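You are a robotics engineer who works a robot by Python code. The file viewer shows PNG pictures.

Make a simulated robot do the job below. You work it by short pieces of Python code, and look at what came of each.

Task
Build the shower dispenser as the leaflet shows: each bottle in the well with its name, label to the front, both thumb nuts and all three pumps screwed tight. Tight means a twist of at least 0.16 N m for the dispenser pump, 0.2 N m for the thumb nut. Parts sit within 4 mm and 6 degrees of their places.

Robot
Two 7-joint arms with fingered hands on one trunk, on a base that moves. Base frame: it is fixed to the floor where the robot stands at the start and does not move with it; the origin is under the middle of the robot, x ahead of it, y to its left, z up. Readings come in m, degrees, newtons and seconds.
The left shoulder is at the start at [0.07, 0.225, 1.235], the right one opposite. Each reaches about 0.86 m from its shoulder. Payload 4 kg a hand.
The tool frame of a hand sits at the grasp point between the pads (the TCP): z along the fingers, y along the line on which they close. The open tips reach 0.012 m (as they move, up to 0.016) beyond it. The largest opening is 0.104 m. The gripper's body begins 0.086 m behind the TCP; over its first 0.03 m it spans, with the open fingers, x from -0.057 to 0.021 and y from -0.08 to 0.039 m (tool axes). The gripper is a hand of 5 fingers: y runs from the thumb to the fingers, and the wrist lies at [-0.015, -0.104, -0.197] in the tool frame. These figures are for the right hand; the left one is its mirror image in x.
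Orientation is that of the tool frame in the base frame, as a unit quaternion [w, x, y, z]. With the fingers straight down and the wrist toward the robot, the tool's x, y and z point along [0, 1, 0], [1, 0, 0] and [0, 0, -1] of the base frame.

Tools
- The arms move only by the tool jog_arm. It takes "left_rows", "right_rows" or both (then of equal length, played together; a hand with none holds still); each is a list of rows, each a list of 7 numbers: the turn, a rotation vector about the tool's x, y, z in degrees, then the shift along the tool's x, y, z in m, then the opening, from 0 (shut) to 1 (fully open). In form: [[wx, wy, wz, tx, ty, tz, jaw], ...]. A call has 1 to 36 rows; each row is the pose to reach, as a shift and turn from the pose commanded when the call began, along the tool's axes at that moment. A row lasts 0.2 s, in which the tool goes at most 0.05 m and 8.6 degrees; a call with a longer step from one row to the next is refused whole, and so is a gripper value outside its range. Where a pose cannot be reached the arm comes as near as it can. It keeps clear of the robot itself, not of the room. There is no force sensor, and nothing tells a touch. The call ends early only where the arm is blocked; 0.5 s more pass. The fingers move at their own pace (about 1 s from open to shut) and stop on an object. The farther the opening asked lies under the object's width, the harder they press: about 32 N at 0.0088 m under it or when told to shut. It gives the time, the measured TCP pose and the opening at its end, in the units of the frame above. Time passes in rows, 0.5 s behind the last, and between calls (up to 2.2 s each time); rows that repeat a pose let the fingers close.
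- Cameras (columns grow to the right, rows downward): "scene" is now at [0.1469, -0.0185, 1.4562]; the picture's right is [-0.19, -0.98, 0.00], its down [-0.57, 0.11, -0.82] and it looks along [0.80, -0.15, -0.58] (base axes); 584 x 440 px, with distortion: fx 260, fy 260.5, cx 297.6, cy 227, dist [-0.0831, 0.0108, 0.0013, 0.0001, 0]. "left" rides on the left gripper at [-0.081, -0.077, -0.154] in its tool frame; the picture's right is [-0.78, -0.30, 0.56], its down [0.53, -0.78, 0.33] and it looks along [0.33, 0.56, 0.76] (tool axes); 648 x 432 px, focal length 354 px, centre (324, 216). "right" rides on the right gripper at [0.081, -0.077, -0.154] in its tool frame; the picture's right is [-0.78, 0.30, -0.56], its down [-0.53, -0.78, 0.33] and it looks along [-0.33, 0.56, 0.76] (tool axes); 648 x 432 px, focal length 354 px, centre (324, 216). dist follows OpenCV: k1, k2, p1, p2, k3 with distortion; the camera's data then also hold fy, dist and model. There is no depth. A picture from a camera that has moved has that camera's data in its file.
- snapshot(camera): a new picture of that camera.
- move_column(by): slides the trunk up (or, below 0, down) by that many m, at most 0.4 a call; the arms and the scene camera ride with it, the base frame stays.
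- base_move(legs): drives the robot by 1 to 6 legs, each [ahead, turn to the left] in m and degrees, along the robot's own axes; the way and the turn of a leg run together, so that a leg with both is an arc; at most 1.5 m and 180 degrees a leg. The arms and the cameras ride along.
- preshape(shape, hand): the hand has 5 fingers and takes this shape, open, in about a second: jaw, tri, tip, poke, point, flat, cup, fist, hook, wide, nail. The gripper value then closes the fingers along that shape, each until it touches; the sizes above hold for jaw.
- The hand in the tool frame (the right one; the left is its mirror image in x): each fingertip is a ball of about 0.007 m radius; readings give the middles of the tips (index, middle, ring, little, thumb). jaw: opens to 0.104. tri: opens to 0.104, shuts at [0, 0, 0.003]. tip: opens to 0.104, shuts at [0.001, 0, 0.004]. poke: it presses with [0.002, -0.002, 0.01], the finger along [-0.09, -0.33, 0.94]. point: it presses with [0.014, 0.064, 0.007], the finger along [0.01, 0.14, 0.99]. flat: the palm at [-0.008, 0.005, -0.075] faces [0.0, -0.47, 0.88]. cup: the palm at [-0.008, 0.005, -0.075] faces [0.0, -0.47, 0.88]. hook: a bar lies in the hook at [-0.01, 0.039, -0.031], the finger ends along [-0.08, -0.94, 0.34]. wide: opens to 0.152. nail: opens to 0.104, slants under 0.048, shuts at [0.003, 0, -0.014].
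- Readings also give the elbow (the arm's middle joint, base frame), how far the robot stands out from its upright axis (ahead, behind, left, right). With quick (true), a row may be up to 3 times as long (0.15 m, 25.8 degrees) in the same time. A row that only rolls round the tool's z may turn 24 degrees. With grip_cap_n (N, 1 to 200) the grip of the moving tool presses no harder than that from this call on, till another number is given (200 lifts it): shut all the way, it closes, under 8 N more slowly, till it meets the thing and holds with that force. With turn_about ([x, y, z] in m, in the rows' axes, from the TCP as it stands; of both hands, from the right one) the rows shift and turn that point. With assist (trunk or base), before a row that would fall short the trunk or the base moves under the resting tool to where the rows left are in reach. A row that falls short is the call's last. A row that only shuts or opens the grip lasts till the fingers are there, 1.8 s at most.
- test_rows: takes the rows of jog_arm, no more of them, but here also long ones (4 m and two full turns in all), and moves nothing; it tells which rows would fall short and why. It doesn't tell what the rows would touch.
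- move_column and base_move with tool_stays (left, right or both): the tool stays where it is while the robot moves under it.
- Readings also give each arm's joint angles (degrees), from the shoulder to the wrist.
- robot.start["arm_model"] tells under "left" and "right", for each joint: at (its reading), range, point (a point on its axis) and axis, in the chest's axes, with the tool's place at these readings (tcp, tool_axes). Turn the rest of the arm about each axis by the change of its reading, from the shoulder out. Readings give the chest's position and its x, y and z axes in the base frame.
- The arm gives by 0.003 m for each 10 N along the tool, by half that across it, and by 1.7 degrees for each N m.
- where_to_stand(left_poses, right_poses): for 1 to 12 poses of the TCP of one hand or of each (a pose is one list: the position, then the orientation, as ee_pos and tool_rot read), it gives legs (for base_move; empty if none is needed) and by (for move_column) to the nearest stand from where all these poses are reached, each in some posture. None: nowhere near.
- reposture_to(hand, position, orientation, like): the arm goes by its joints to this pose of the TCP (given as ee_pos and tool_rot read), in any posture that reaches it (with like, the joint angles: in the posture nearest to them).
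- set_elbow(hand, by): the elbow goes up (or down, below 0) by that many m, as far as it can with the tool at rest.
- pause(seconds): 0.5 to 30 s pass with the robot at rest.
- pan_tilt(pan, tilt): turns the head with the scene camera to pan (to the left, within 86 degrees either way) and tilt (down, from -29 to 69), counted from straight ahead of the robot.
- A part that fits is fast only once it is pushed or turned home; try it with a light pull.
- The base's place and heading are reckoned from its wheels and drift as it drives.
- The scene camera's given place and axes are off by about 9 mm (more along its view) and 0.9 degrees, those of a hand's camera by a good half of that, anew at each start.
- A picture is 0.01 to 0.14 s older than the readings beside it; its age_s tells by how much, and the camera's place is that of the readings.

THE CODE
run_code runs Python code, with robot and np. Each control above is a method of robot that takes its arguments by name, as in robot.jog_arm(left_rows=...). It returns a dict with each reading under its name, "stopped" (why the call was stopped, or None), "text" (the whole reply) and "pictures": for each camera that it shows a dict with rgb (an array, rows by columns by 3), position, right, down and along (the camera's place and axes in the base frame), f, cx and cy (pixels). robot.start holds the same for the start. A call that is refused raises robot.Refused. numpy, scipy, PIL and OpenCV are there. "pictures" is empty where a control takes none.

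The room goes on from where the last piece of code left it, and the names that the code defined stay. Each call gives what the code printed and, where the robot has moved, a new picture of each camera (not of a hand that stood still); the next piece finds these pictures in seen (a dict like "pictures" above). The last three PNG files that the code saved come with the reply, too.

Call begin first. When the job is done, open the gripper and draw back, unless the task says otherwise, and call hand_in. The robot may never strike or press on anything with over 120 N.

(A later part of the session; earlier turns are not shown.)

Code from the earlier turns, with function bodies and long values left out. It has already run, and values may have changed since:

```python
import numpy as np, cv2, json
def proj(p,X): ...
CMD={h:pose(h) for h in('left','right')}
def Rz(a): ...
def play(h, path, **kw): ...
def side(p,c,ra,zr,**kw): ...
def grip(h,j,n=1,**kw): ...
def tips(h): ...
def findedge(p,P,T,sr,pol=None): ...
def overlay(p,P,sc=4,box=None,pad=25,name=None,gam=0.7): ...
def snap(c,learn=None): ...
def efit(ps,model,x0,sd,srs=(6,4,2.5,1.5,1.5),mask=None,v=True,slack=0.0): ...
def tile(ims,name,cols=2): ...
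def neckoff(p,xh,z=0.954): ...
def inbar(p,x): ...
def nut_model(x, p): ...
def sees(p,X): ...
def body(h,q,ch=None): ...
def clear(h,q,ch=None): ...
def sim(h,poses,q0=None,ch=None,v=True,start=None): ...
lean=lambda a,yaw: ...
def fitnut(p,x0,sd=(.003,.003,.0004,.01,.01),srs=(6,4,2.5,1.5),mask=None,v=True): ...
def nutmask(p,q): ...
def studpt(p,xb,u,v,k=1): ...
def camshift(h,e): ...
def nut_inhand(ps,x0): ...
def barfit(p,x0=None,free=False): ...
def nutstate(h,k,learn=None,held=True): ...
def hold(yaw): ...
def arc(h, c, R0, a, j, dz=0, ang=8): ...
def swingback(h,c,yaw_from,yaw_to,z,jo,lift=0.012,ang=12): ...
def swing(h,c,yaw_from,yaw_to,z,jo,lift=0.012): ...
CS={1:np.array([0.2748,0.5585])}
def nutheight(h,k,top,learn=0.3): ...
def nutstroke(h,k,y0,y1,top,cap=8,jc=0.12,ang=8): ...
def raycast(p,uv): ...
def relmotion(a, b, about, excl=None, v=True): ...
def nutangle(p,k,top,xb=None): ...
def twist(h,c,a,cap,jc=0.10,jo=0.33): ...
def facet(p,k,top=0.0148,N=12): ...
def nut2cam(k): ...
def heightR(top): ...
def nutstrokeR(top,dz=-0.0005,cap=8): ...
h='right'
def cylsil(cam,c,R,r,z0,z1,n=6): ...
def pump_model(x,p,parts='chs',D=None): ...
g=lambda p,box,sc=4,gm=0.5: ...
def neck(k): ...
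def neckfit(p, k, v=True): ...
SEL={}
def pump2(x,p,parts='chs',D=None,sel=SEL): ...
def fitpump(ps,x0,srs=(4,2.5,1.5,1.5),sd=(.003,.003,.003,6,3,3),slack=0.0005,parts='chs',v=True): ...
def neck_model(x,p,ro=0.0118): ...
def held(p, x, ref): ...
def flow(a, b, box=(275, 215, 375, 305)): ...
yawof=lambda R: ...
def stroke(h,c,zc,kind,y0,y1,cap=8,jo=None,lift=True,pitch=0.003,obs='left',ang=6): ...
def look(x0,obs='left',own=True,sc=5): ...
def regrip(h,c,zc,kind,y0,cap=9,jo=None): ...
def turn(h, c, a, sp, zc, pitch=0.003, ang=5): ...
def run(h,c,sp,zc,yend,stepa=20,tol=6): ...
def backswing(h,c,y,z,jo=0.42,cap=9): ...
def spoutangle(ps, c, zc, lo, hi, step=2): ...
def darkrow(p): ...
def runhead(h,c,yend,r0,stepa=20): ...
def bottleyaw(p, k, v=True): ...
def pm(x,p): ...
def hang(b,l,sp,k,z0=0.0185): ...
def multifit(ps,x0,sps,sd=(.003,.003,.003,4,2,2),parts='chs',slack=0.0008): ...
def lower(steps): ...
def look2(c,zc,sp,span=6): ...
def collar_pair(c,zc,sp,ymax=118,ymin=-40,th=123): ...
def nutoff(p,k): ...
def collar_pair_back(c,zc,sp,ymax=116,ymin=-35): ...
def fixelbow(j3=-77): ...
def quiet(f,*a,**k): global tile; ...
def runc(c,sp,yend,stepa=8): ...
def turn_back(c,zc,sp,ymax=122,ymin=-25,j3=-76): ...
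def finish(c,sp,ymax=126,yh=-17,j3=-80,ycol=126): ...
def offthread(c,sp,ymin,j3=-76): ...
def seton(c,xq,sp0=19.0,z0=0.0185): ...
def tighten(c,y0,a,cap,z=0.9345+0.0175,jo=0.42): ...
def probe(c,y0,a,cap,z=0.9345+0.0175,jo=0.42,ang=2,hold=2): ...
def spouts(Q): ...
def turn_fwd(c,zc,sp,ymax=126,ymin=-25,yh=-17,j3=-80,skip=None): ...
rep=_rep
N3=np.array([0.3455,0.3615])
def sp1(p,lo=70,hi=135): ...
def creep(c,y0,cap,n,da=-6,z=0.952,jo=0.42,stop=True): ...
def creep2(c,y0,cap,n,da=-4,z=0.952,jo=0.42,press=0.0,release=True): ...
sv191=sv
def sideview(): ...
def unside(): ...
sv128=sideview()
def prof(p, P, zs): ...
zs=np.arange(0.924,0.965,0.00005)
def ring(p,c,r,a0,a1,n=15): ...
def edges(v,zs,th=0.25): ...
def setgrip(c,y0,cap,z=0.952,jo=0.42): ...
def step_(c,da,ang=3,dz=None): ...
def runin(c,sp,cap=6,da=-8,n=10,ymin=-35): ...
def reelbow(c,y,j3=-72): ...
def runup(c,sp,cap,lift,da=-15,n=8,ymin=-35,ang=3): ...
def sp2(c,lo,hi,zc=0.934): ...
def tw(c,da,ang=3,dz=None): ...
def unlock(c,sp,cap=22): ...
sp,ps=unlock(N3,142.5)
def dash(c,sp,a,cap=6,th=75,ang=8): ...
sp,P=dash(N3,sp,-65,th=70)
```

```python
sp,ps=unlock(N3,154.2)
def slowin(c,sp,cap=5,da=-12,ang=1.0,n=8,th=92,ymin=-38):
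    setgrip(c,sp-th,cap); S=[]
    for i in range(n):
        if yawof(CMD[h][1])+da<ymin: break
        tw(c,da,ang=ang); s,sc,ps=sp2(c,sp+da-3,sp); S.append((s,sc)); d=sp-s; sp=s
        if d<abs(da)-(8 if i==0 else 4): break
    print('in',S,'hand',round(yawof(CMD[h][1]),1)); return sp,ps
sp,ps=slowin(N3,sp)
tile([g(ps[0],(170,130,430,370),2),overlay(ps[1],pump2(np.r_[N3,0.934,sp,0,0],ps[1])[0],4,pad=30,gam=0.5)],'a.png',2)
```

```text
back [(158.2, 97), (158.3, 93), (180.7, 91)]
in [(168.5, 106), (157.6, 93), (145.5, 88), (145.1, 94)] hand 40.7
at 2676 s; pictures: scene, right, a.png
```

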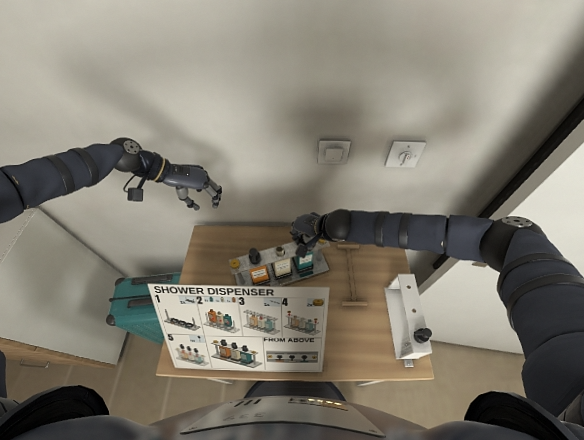

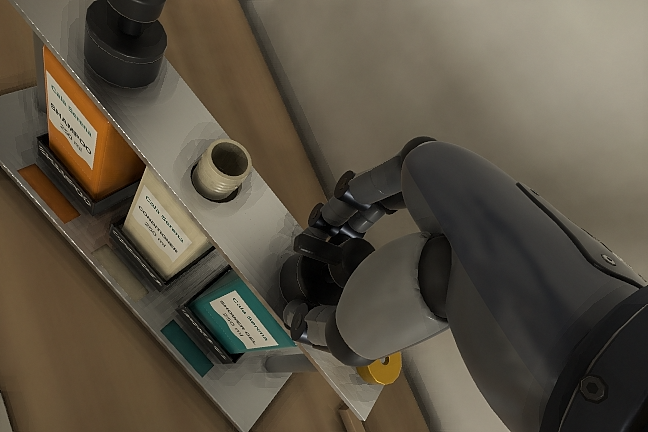

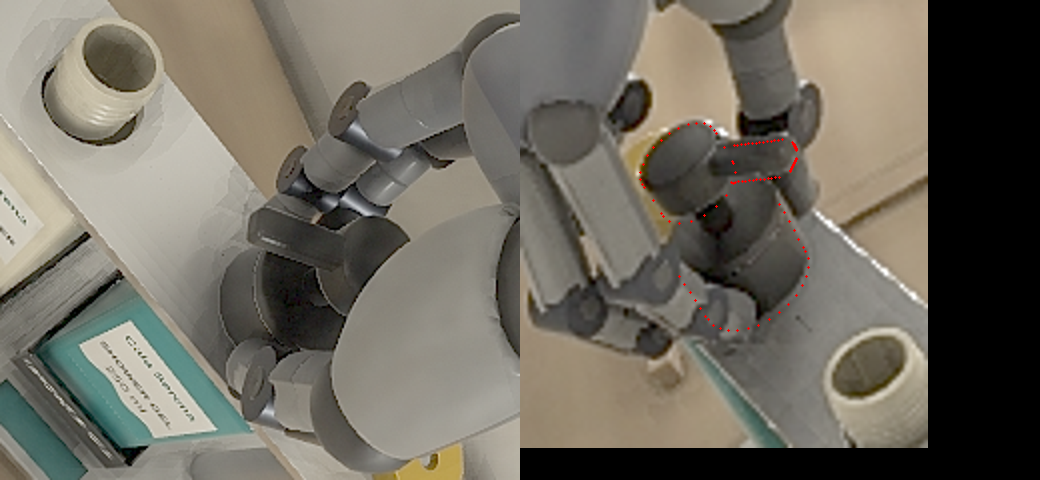

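```python
grip(h,0.42,n=3)
print(CS)
c=[np.array(v) for v in (CS.values() if isinstance(CS,dict) else CS)]
c=min(c,key=lambda v:v[1])
ims=[side(p,np.r_[c[:2],0],0.022,(0.922,0.955),res=0.00007,tick=0.005) for p in (sv191,sv128)]
tile(ims,'a.png',2)
for p in (sv191,sv128):
    for r_,a0,a1 in ((0.0125,-30,30),(0.0125,60,75),(0.0125,-75,-60)):
        print(edges(prof(p,ring(p,c[:2],r_,a0,a1),zs[:560]),zs[:560],th=0.8))
```

```text
{1: array([0.2743, 0.5581]), -1: array([0.3649, 0.3028])}
[(np.float64(929.35), 4.3), (np.float64(933.1), 1.0), (np.float64(934.0), -6.9), (np.float64(934.85), 2.7), (np.float64(938.0), -4.9), (np.float64(938.85), 6.8), (np.float64(939.65), -1.2), (np.float64(941.45), -0.9), (np.float64(948.45), -2.4), (np.float64(949.3), 1.2)]
[(np.float64(928.25), -2.1), (np.float64(929.05), 7.5), (np.float64(929.85), -1.1), (np.float64(933.95), -2.0), (np.float64(934.75), -2.8)]
[(np.float64(928.95), 5.1), (np.float64(932.9), 1.3), (np.float64(933.85), -7.0), (np.float64(934.7), 1.2), (np.float64(938.25), -2.7), (np.float64(939.15), 0.8), (np.float64(940.4), 1.0), (np.float64(942.5), 1.0), (np.float64(943.3), -0.8), (np.float64(949.25), 1.4)]
[(np.float64(928.4), -1.0), (np.float64(929.2), 4.7), (np.float64(932.95), 1.1), (np.float64(933.85), -6.9), (np.float64(934.7), 2.6), (np.float64(937.9), -4.0), (np.float64(938.8), 7.0), (np.float64(939.6), -1.6), (np.float64(948.3), -1.8), (np.float64(949.1), 1.1)]
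[(np.float64(928.0), -1.0), (np.float64(928.9), 5.7), (np.float64(933.55), -4.4), (np.float64(934.25), 0.8), (np.float64(934.85), -1.8)]
[(np.float64(928.0), -2.9), (np.float64(928.75), 8.1), (np.float64(929.6), -0.9), (np.float64(932.8), 0.9), (np.float64(933.7), -5.8), (np.float64(934.55), 1.2), (np.float64(938.1), -2.6), (np.float64(938.95), 0.9), (np.float64(940.25), 0.9), (np.float64(942.45), 1.1), (np.float64(943.3), -0.9), (np.float64(949.15), 1.8)]
at 2678 s; pictures: scene, right, a.png
```

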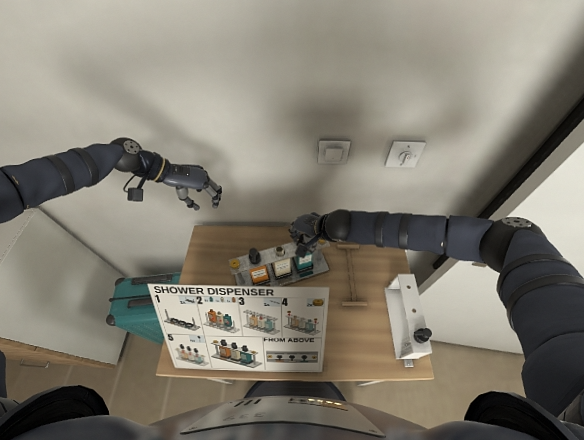

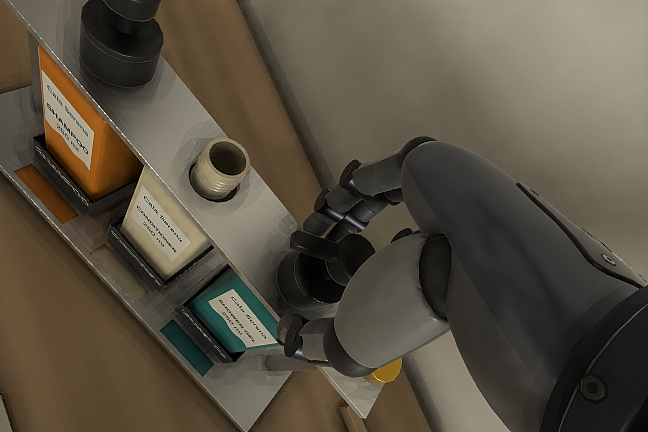

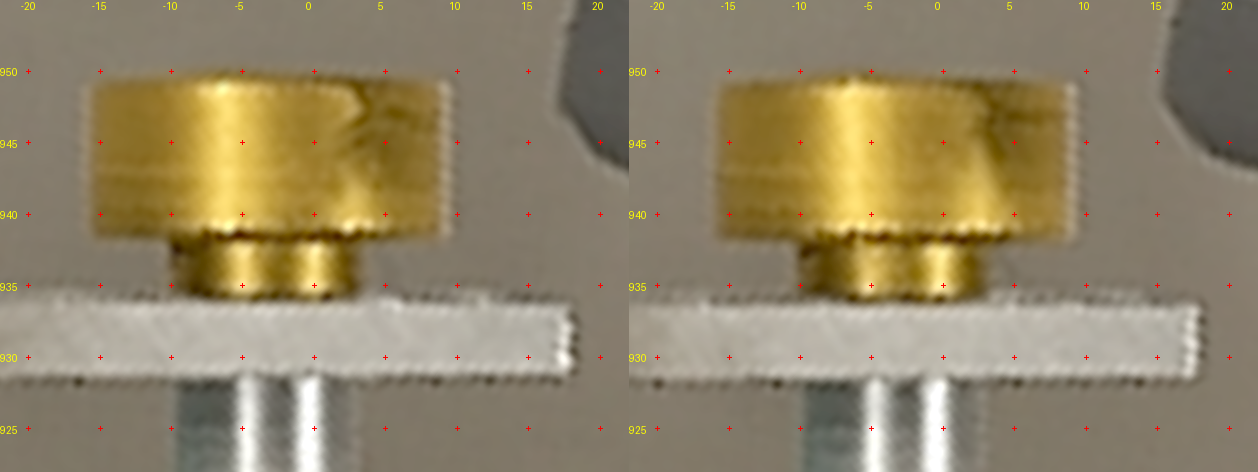

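```python
sp,ps=unlock(N3,145.2)
def glide(c,sp,a,cap=7,th=58,ang=3.2):
    setgrip(c,sp-th,cap); y0=yawof(CMD[h][1]); p=snap(h); p0,R0=CMD[h]; cc=np.r_[c[:2],0]
    st=[0.4,0.8,1.4,2.2]; A=list(np.cumsum(st))
    while A[-1]<abs(a): A.append(min(abs(a),A[-1]+ang))
    assert len(A)<=36
    path=[(cc+Rz(-t)@(p0-cc)+[0,0,-0.003*t/360],Rz(-t)@R0,0.05) for t in A]
    play(h,path); p1=snap(h); grip(h,0.05,n=1); p1=snap(h); tp=tips(h)[[0,1,4],:2].ravel()*1000
    grip(h,0.42,n=5); s,sc,ps=sp2(c,sp-abs(a),sp); m=relmotion(p1,ps[0],CMD[h][0],v=False)
    print('glide from',sp,'hand',round(y0,1),'->',round(y0-abs(a),1),'spout',s,sc,'spring',m[:3].round(2),'%.2f'%m[5],'tips',tp); return s,[p,p1]+ps
sp,P=glide(N3,sp,-80)
tile([g(p,(170,130,430,370),1.6) for p in P[:3]]+[overlay(P[3],pump2(np.r_[N3,0.934,sp,0,0],P[3])[0],4,pad=30,gam=0.5)],'a.png',4); rep(h)
```

```text
back [(149.2, 94), (149.3, 73), (171.4, 57)]
glide from 171.4 hand 113.4 -> 33.4 spout 130.7 94 spring [-0.67  0.78 -0.01] -0.29 tips [  8.8  19.1 -10.   19.6  -4.  -22.3]
right p [0.345  0.3602 0.95  ] err mm [-0.2 -1.1 -1.3] deg [ 0.2 -0.   0.1] w 0.043 J [ 59.  26. -98.  87.  30. -41.  54.] elb [0.15 0.03 1.27] clr [ 58. 121. 150.  28.]
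at 2700 s; pictures: scene, right, a.png
```

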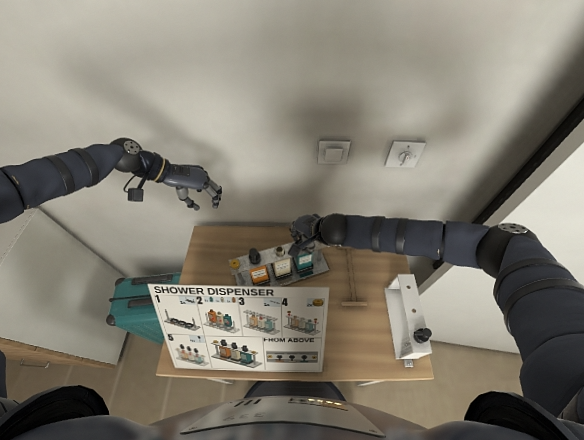

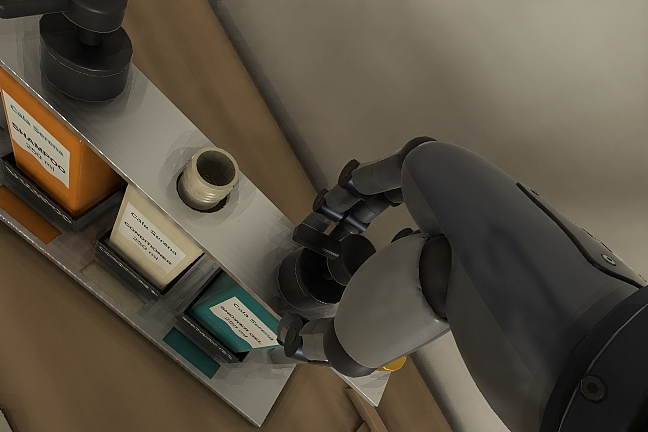

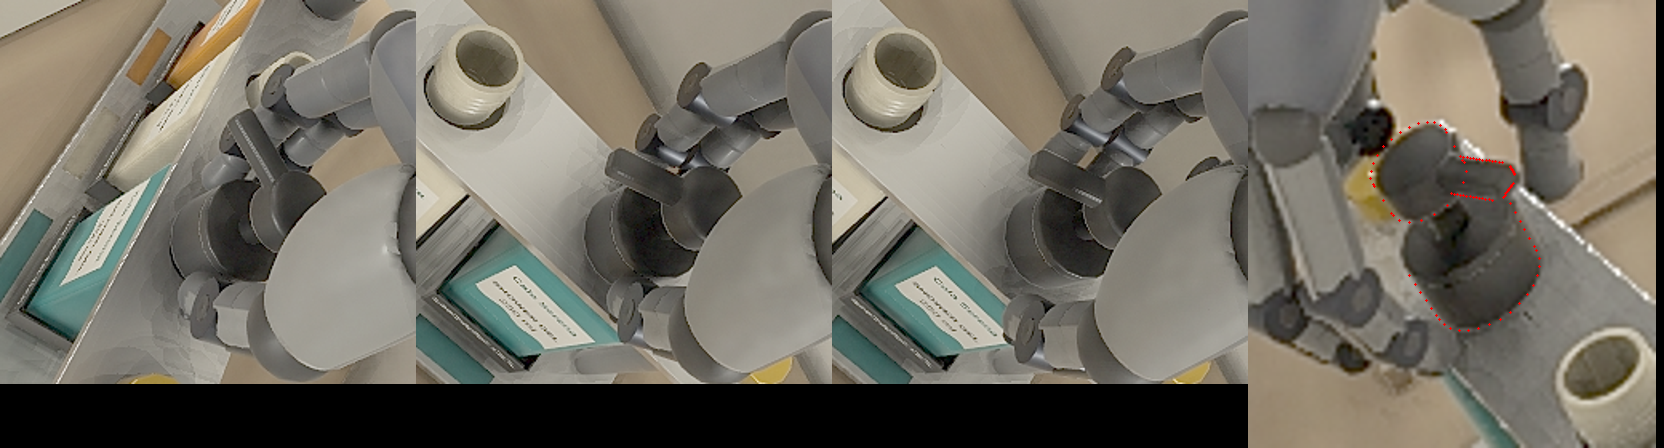

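```python
ims=[]
for i in range(2):
    sp,ps=unlock(N3,sp)
    sp,P=glide(N3,sp,-62,th=62)
    ims+=[g(P[2],(170,130,430,370),1.6),overlay(P[3],pump2(np.r_[N3,0.934,sp,0,0],P[3])[0],4,pad=30,gam=0.5)]
tile(ims,'a.png',4); rep(h)
```

```text
back [(135.4, 98), (135.8, 100), (151.6, 83)]
glide from 151.6 hand 89.6 -> 27.6 spout 147.4 96 spring [ 0.94 -2.81 -0.37] -0.56 tips [  9.   15.3  -8.   21.6  -1.3 -21.1]
back [(150.3, 99), (150.2, 93), (171.8, 89)]
glide from 171.8 hand 109.8 -> 47.8 spout 116.7 98 spring [ 0.18 -0.41  0.02] -0.17 tips [  8.6  19.6  -8.9  20.7  -2.1 -20.9]
right p [0.3448 0.36   0.9495] err mm [-0.5 -1.3 -2. ] deg [0.2 0.2 0.1] w 0.0439 J [  67.   26. -108.   84.   45.  -28.   38.] elb [0.17 0.03 1.3 ] clr [ 58. 117. 138.  29.]
at 2739 s; pictures: scene, right, a.png
```

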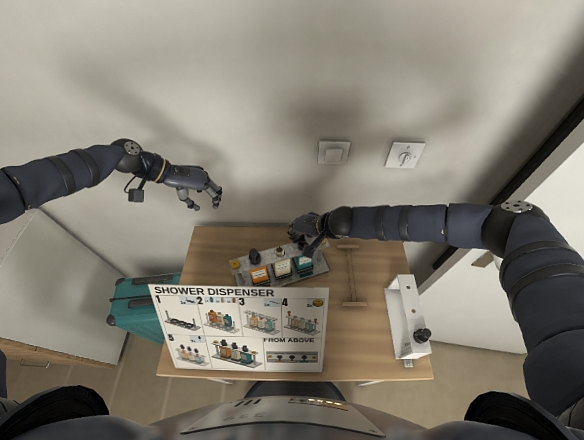

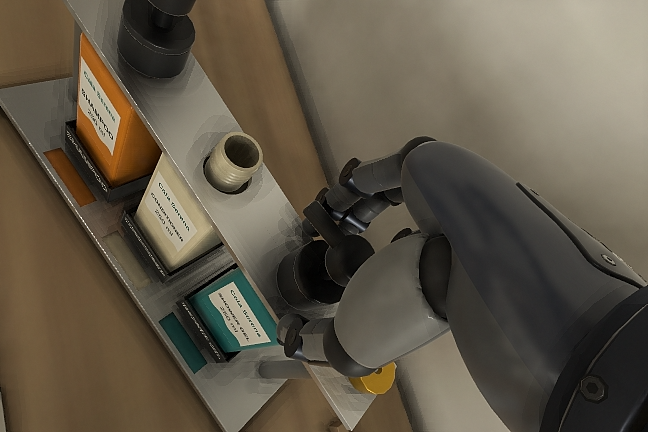

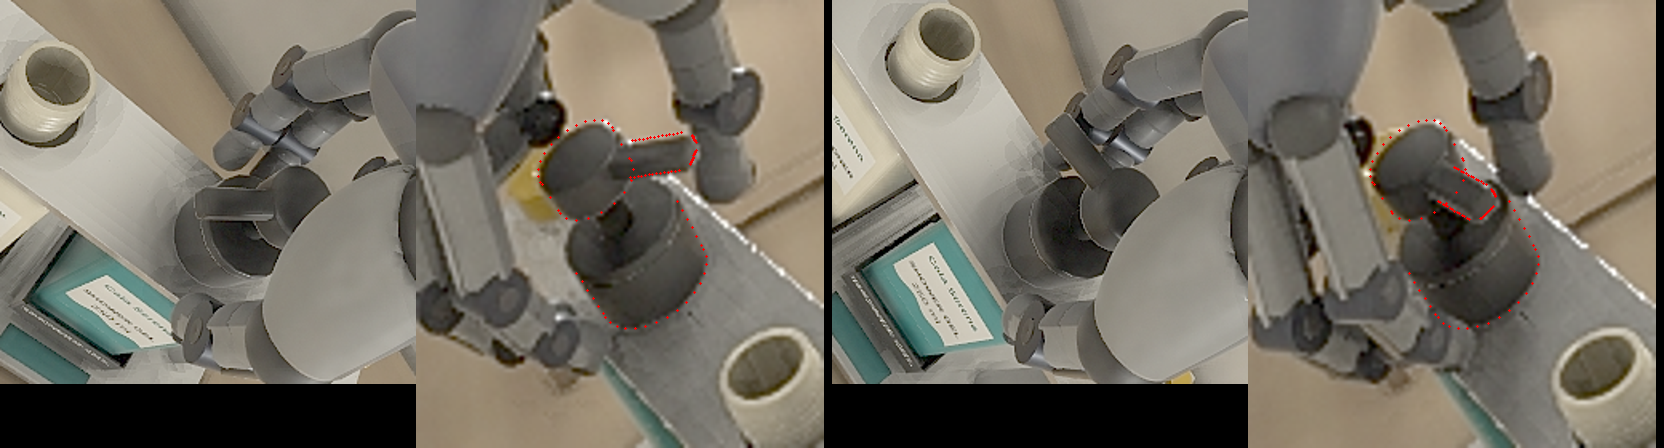

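```python
reelbow(N3,35)
sp,P=glide(N3,sp,-45,th=82)
tile([g(p,(170,130,430,370),1.6) for p in P[:3]]+[overlay(P[3],pump2(np.r_[N3,0.934,sp,0,0],P[3])[0],4,pad=30,gam=0.5)],'a.png',4); rep(h)
```

```text
right p [0.3458 0.3622 1.0272] err mm [0. 0. 0.] deg [0. 0. 0.] w 0.0509 J [ 54.  25. -81.  99.  23. -72.  69.] elb [0.14 0.04 1.25] clr [125. 116. 161.  93.]
right p [0.3458 0.3622 1.0272] err mm [0. 0. 0.] deg [0. 0. 0.] w 0.0509 J [ 46.  23. -72.  99.  19. -74.  62.] elb [0.11 0.05 1.21] clr [126. 115. 183.  94.]
glide from 116.7 hand 34.7 -> -10.3 spout 117.6 75 spring [-1.49 -4.41 -0.48] -0.39 tips [  8.7  17.3  -8.2  22.7   3.  -19.1]
right p [0.3454 0.3599 0.9532] err mm [ 0.2 -1.7  1.6] deg [-0.2  0.2  0.1] w 0.0429 J [ 36.  14. -68.  86.   3. -79.  76.] elb [0.09 0.1  1.17] clr [ 55. 118. 240.  32.]
at 2760 s; pictures: scene, right, a.png
```

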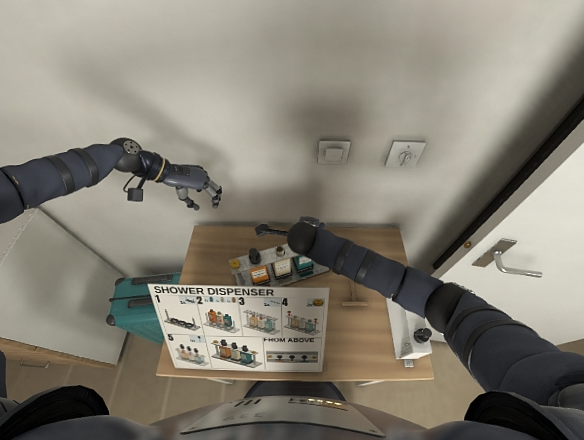

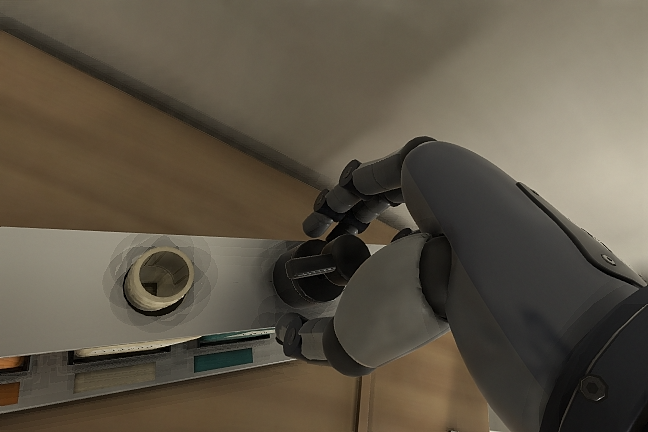

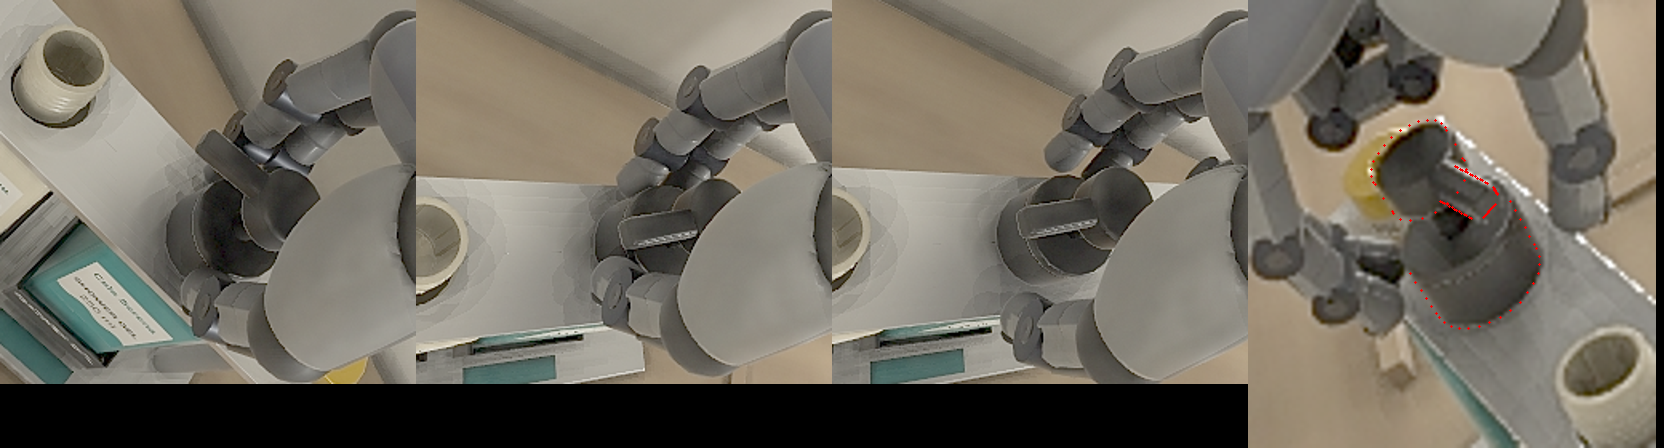

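```python
def unlock(c,sp,cap=22,extra=7):
    setgrip(c,sp-116,cap); S=[]; tot=0
    for da in (14,6,4,4):
        tw(c,da); tot+=da; s,sc,ps=sp2(c,sp,sp+tot+4); S.append((s,sc))
        if s-sp>9: break
    if extra and s-sp>9:
        tw(c,extra); s,sc,ps=sp2(c,s-2,s+extra+4); S.append((s,sc))
    print('back',S); return s,ps
ims=[]
sp=117.3
for i in range(2):
    sp,ps=unlock(N3,sp)
    sp,P=glide(N3,sp,-max(40,sp-80),th=62)
    ims+=[g(P[2],(170,130,430,370),1.6),overlay(P[3],pump2(np.r_[N3,0.934,sp,0,0],P[3])[0],4,pad=30,gam=0.5)]
    if sp<110: break
tile(ims,'a.png',4); rep(h)
```

```text
back [(122.3, 98), (127.9, 58), (139.7, 52)]
glide from 139.7 hand 77.7 -> 18.0 spout 144.5 88 spring [ 1.44 -5.47 -0.73] -0.37 tips [  8.7  13.7  -8.2  20.7   3.1 -18.2]
back [(146.4, 73), (172.6, 87), (175.2, 93)]
glide from 175.2 hand 113.2 -> 18.0 spout 173.7 82 spring [-0.52 -2.19 -1.3 ] -0.52 tips [  8.6  17.5  -9.1  22.4  -1.8 -20.6]
right p [0.3437 0.3606 0.9511] err mm [-1.5 -0.8 -0.1] deg [-0.2 -0.1  0.4] w 0.0439 J [ 44.  24. -78.  89.  18. -58.  58.] elb [0.1  0.04 1.21] clr [ 68. 116. 188.  30.]
at 2804 s; pictures: scene, right, a.png
```

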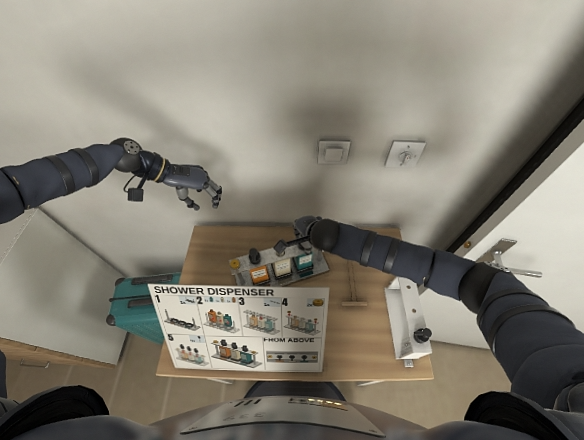

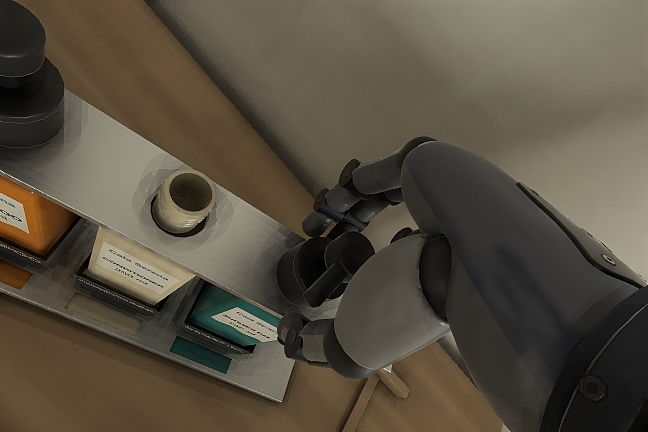

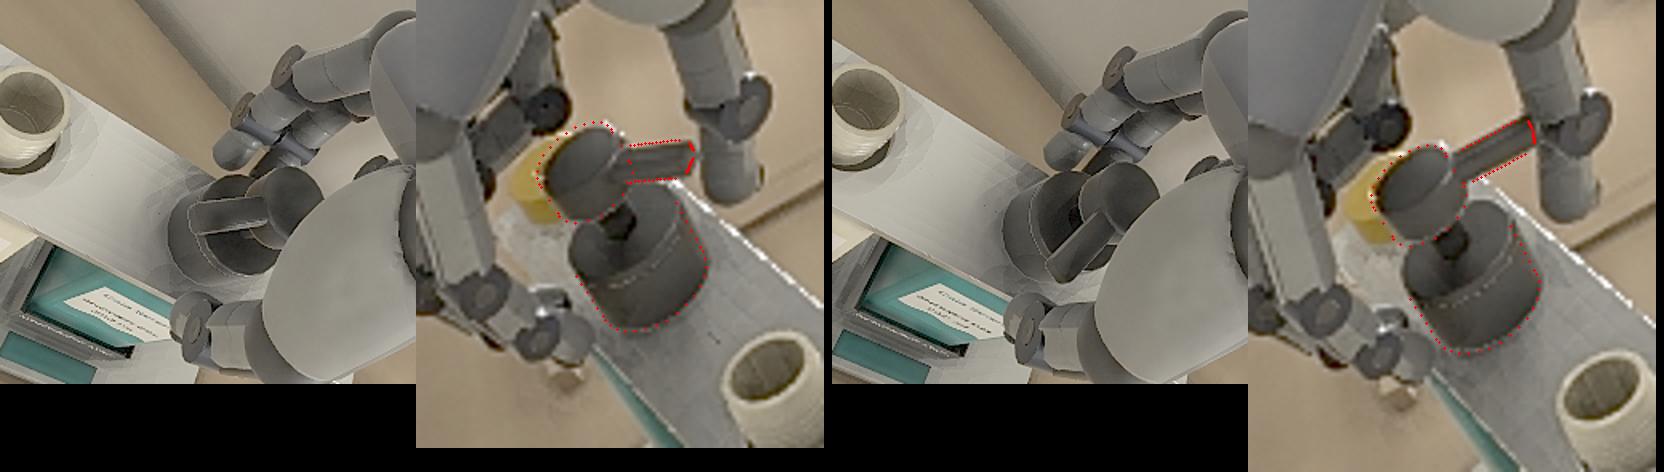

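```python
reelbow(N3,58,j3=-74)
sp,ps=unlock(N3,173.5,extra=0)
grip(h,0.42,n=4); sp,sc,ps=sp2(N3,sp-6,sp+6); print(sp,sc)
tile([g(ps[0],(170,130,430,370),2),overlay(ps[1],pump2(np.r_[N3,0.934,sp,0,0],ps[1])[0],4,pad=30,gam=0.5)],'a.png',2)
```

```text
right p [0.346  0.3612 1.0305] err mm [ 0.5 -0.3  0.5] deg [-0.3 -0.1  0.1] w 0.0504 J [ 50.  24. -76.  99.  21. -74.  64.] elb [0.13 0.05 1.23] clr [129. 115. 173.  96.]
back [(178.1, 100), (181.0, 100), (187.1, 96)]
186.8 100
at 2820 s; pictures: scene, right, a.png
```

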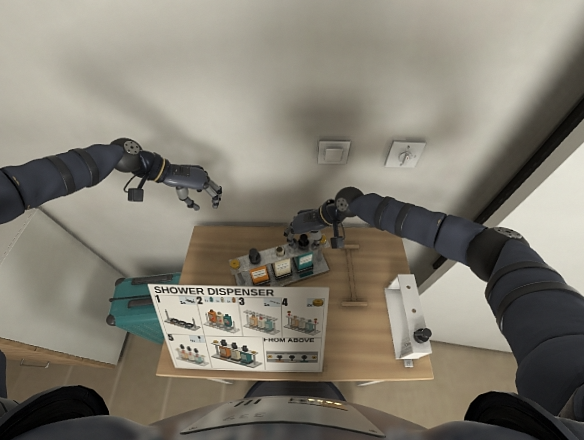

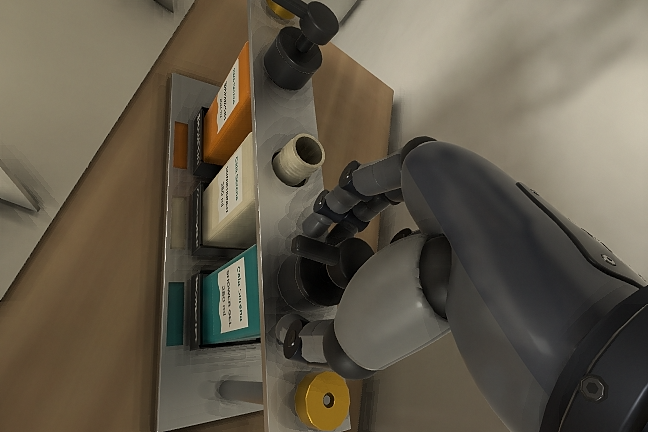

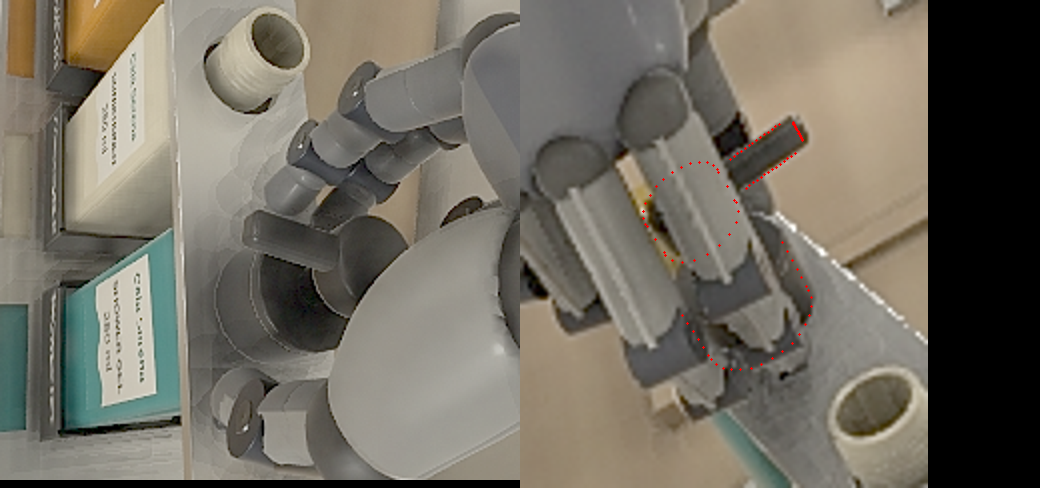

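```python
def push(c,sp,cap=22,steps=(12,4,4,4,4),th=90):
    setgrip(c,sp-th,cap); S=[]; tot=0; s=sp
    for da in steps:
        tw(c,-da); tot+=da; s,sc,ps=sp2(c,sp-tot-4,s+1); S.append((tot,s,sc))
    tp=tips(h)[[0,1,4],:2].ravel()*1000
    grip(h,0.42,n=5); s,sc,pe=sp2(c,s-4,s+4); m=relmotion(ps[0],pe[0],CMD[h][0],v=False)
    print('fwd',S,'rest',s,'spring',m[:3].round(2),'%.2f'%m[5],'tips',tp); return s,ps+pe
sp,P=push(N3,sp)
tile([g(P[0],(170,130,430,370),2),g(P[2],(170,130,430,370),2),overlay(P[3],pump2(np.r_[N3,0.934,sp,0,0],P[3])[0],4,pad=30,gam=0.5)],'a.png',3)
```

```text
fwd [(12, 184.3, 100), (16, 183.5, 99), (20, 183.8, 98), (24, 183.7, 93), (28, 182.7, 94)] rest 184.3 spring [ 2.74 -1.1   0.09] -1.18 tips [  8.5  12.5  -8.1  20.4  -1.4 -19.8]
at 2830 s; pictures: scene, right, a.png
```

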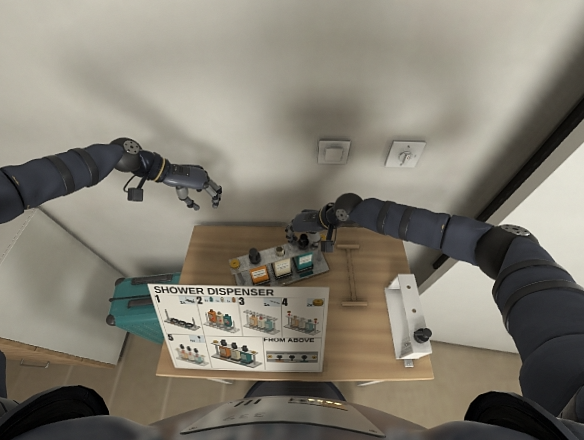

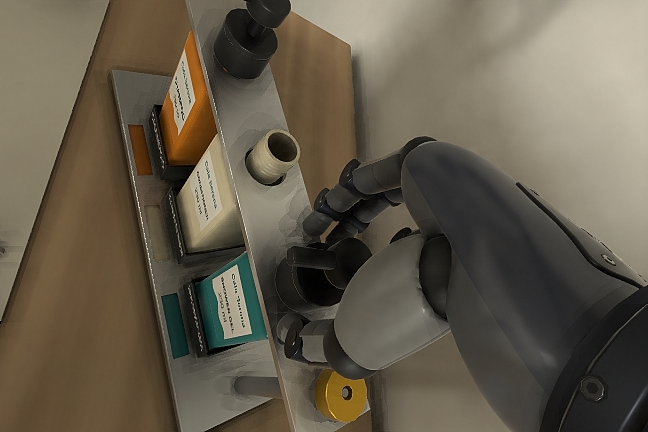

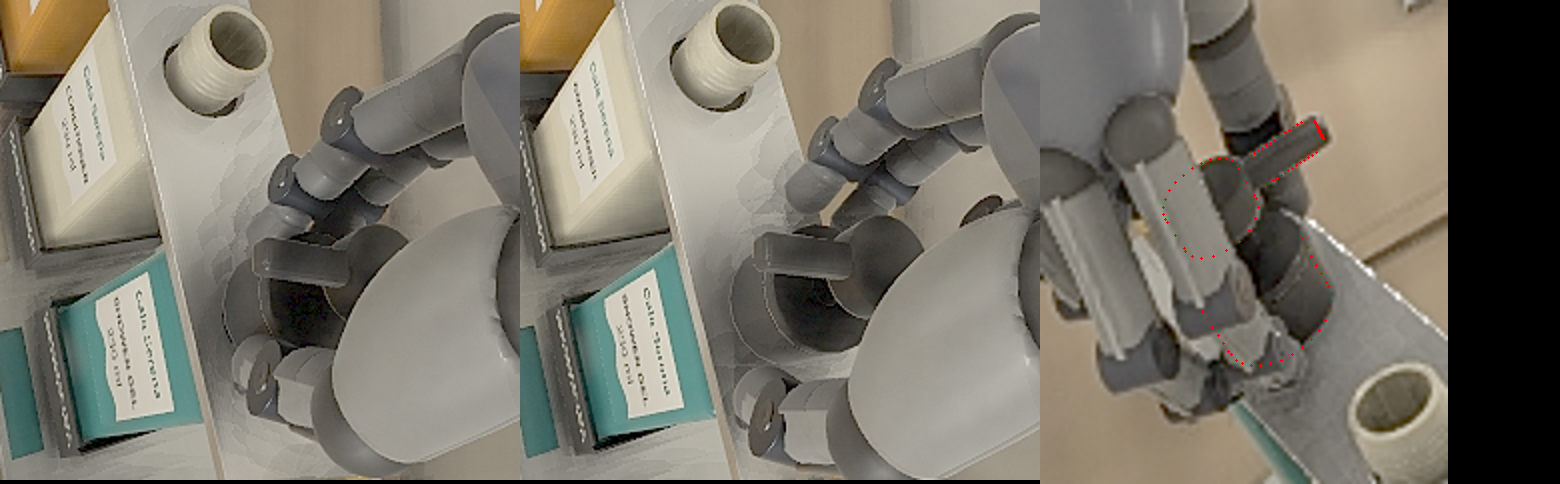

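```python
sp,ps=unlock(N3,184.3,extra=0)
grip(h,0.42,n=4); sp,sc,ps=sp2(N3,sp-6,sp+6); print(sp,sc); rep(h)
tile([g(ps[0],(170,130,430,370),2),overlay(ps[1],pump2(np.r_[N3,0.934,sp,0,0],ps[1])[0],4,pad=30,gam=0.5)],'a.png',2)
```

```text
back [(187.0, 98), (186.6, 98), (213.2, 88)]
209.3 95
right p [0.3447 0.3604 0.9538] err mm [-0.8 -0.8  1.6] deg [-0.4  0.2 -0.1] w 0.0441 J [ 58.  21. -86.  65. 100. -49. -63.] elb [0.15 0.06 1.26] clr [ 95. 103. 162.  18.]
at 2840 s; pictures: scene, right, a.png
```

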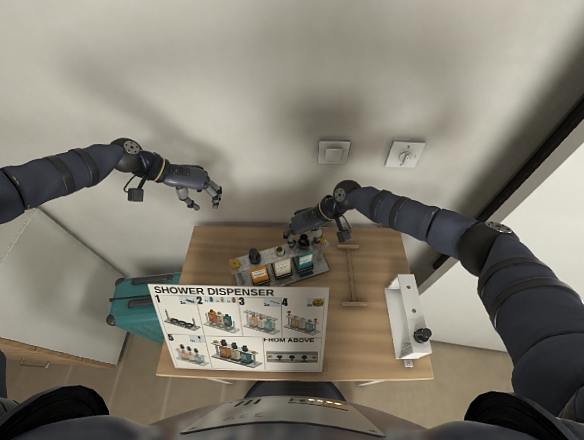

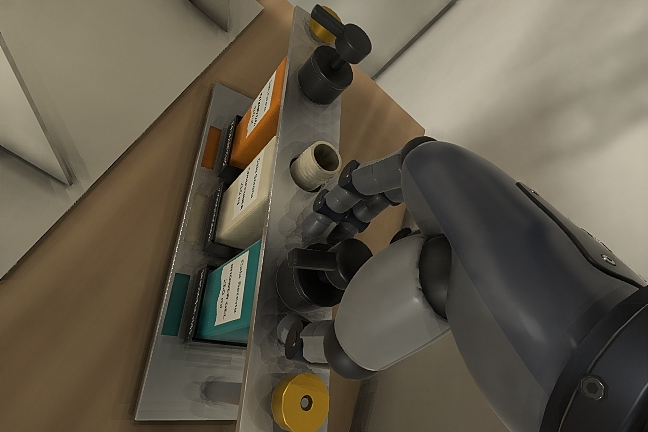

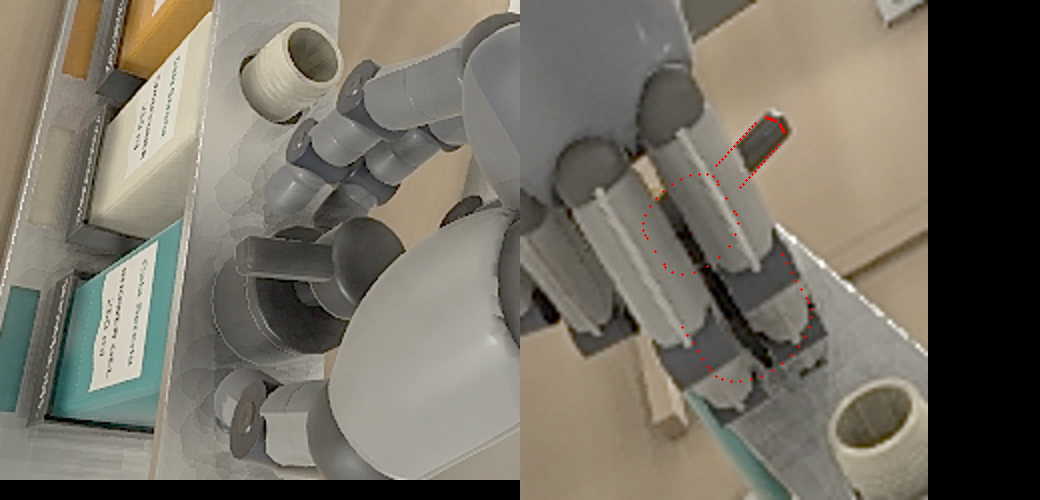

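```python
def seat(c,sp,cap=20,first=8,da=4,n=8,th=100,ang=8,hold=12):
    setgrip(c,sp-th,cap); S=[]; tot=0; s=sp
    for i in range(n):
        a=first if i==0 else da
        tw(c,-a,ang=ang); tot+=a; s,sc,ps=sp2(c,s-a-6,s+1); S.append((tot,s,sc))
        if tot-(sp-s)>hold: break
    grip(h,0.42,n=5); s,sc,pe=sp2(c,s-4,s+4); m=relmotion(ps[0],pe[0],CMD[h][0],v=False)
    print('fwd',S,'rest',s,'spring',m[:3].round(2),'%.2f'%m[5]); return s,ps+pe
sp,P=seat(N3,sp)
tile([g(P[0],(170,130,430,370),2),g(P[2],(170,130,430,370),2),overlay(P[3],pump2(np.r_[N3,0.934,sp,0,0],P[3])[0],4,pad=30,gam=0.5)],'a.png',3)
```

```text
fwd [(8, 205.7, 93), (12, 205.8, 88), (16, 204.7, 67), (20, 193.9, 69), (24, 182.9, 103), (28, 181.6, 103), (32, 178.1, 103), (36, 174.4, 103)] rest 174.2 spring [ 0.35 -0.91  0.03] -0.41
at 2851 s; pictures: scene, right, a.png
```

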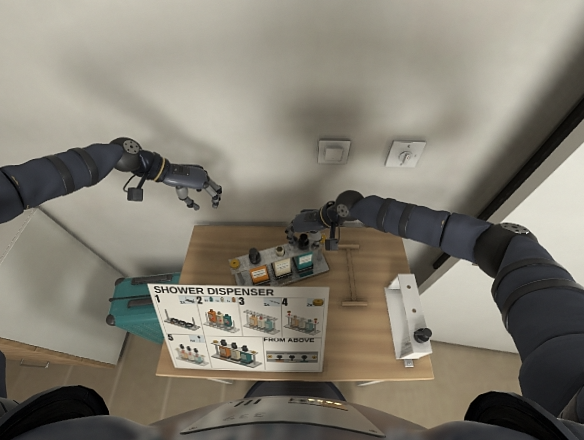

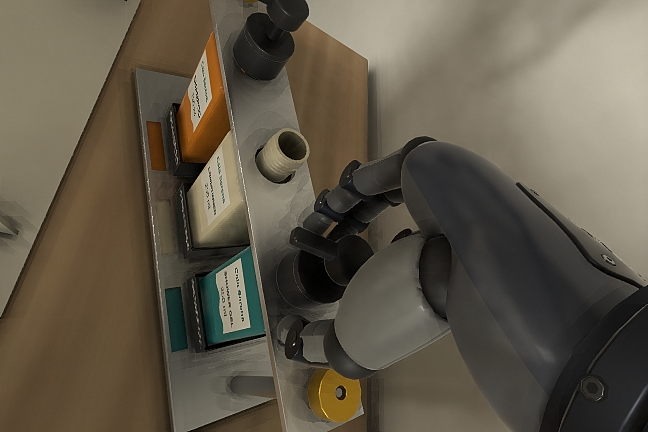

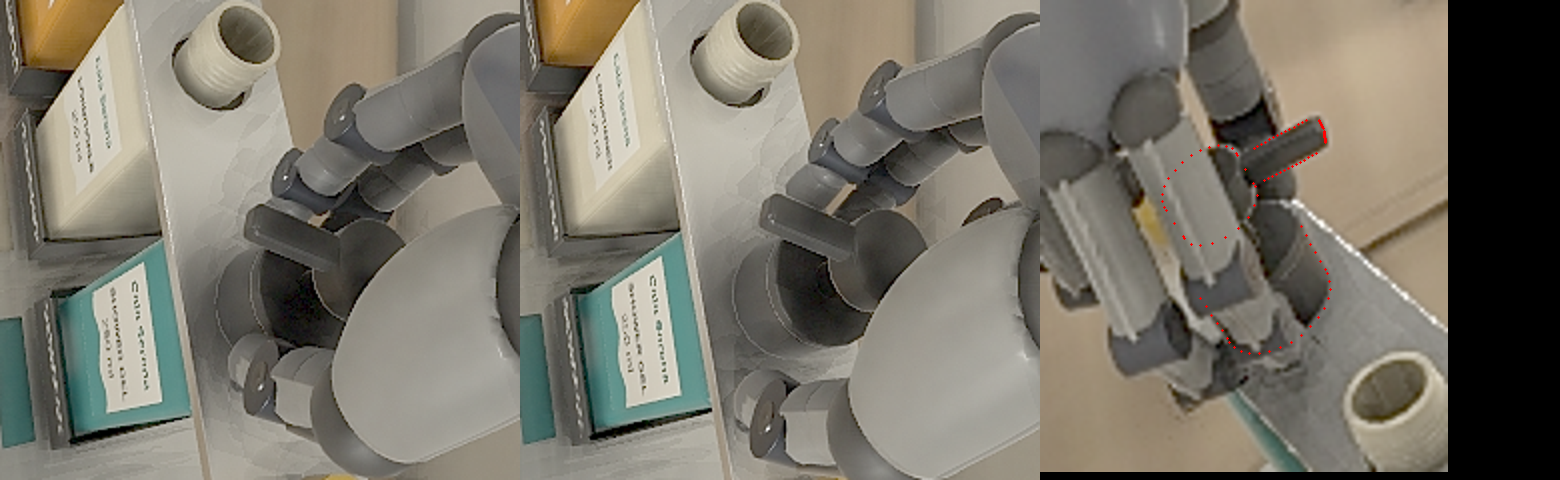

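```python
def backto(c,sp,tgt,cap=22):
    setgrip(c,sp-116,cap); S=[]; s=sp; tot=0
    for i in range(8):
        lag=tot-(s-sp)
        da=min(8,max(3,tgt-s-max(0,lag-3)))
        tw(c,da); tot+=da; s,sc,ps=sp2(c,s-1,sp+tot+5); S.append((round(tot,1),s,sc))
        if s>tgt-3 or tot-(s-sp)>24: break
    grip(h,0.42,n=4); s,sc,ps=sp2(c,s-6,s+4); print('back',S,'rest',s); return s,ps
sp,ps=backto(N3,sp,199)
tile([g(ps[0],(170,130,430,370),2),overlay(ps[1],pump2(np.r_[N3,0.934,sp,0,0],ps[1])[0],4,pad=30,gam=0.5)],'a.png',2); rep(h)
```

```text
back [(8, 177.3, 99), (16, 177.4, 101), (24, 179.2, 104), (27.8, 183.5, 104), (30.8, 210.6, 91)] rest 210.0
right p [0.345  0.3593 0.9531] err mm [-0.5 -1.9  0.8] deg [-0.   0.1 -0.1] w 0.0438 J [ 59.  22. -88.  67. 100. -45. -59.] elb [0.15 0.05 1.26] clr [ 90. 108. 159.  19.]
at 2862 s; pictures: scene, right, a.png
```

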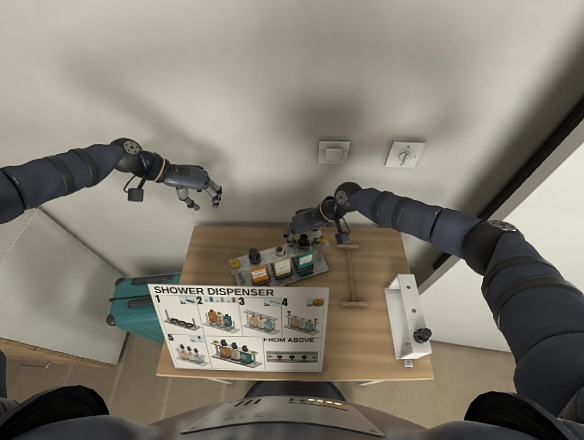

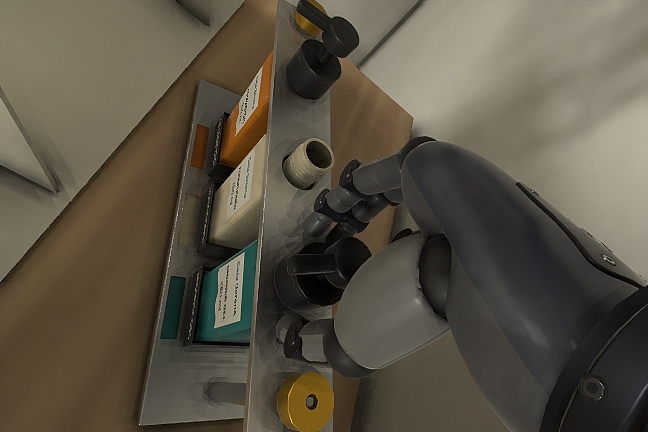

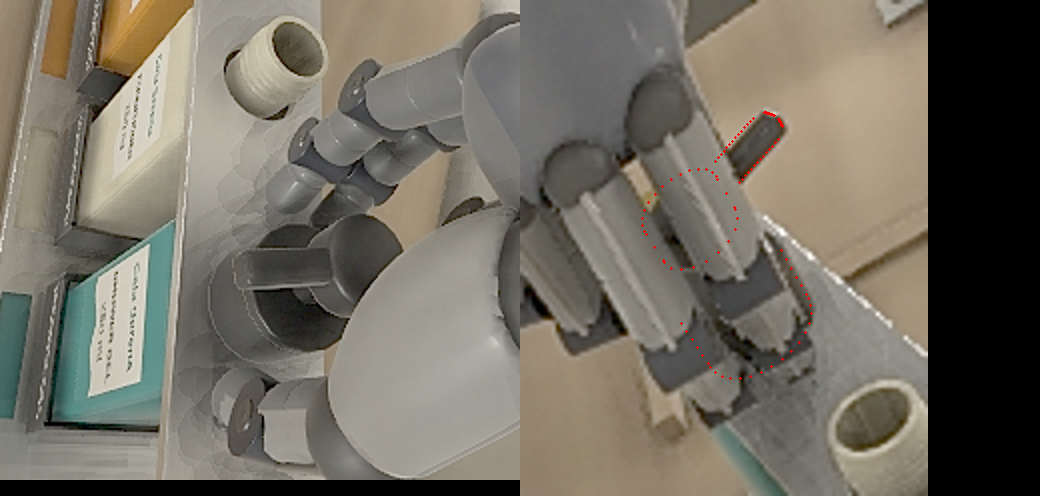

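```python
sp,P=seat(N3,sp,cap=14,first=7,da=3,n=12,th=100,ang=8,hold=18)
tile([g(P[0],(170,130,430,370),2),g(P[2],(170,130,430,370),2),overlay(P[3],pump2(np.r_[N3,0.934,sp,0,0],P[3])[0],4,pad=30,gam=0.5)],'a.png',3)
```

```text
fwd [(7, 208.7, 89), (10, 208.4, 91), (13, 200.8, 92), (16, 192.0, 95), (19, 193.7, 98), (22, 193.1, 101), (25, 192.9, 99), (28, 193.1, 94), (31, 193.5, 92), (34, 193.3, 91), (37, 194.2, 87)] rest 194.4 spring [ 1.32 -1.12 -0.1 ] -0.79
at 2874 s; pictures: scene, right, a.png
```

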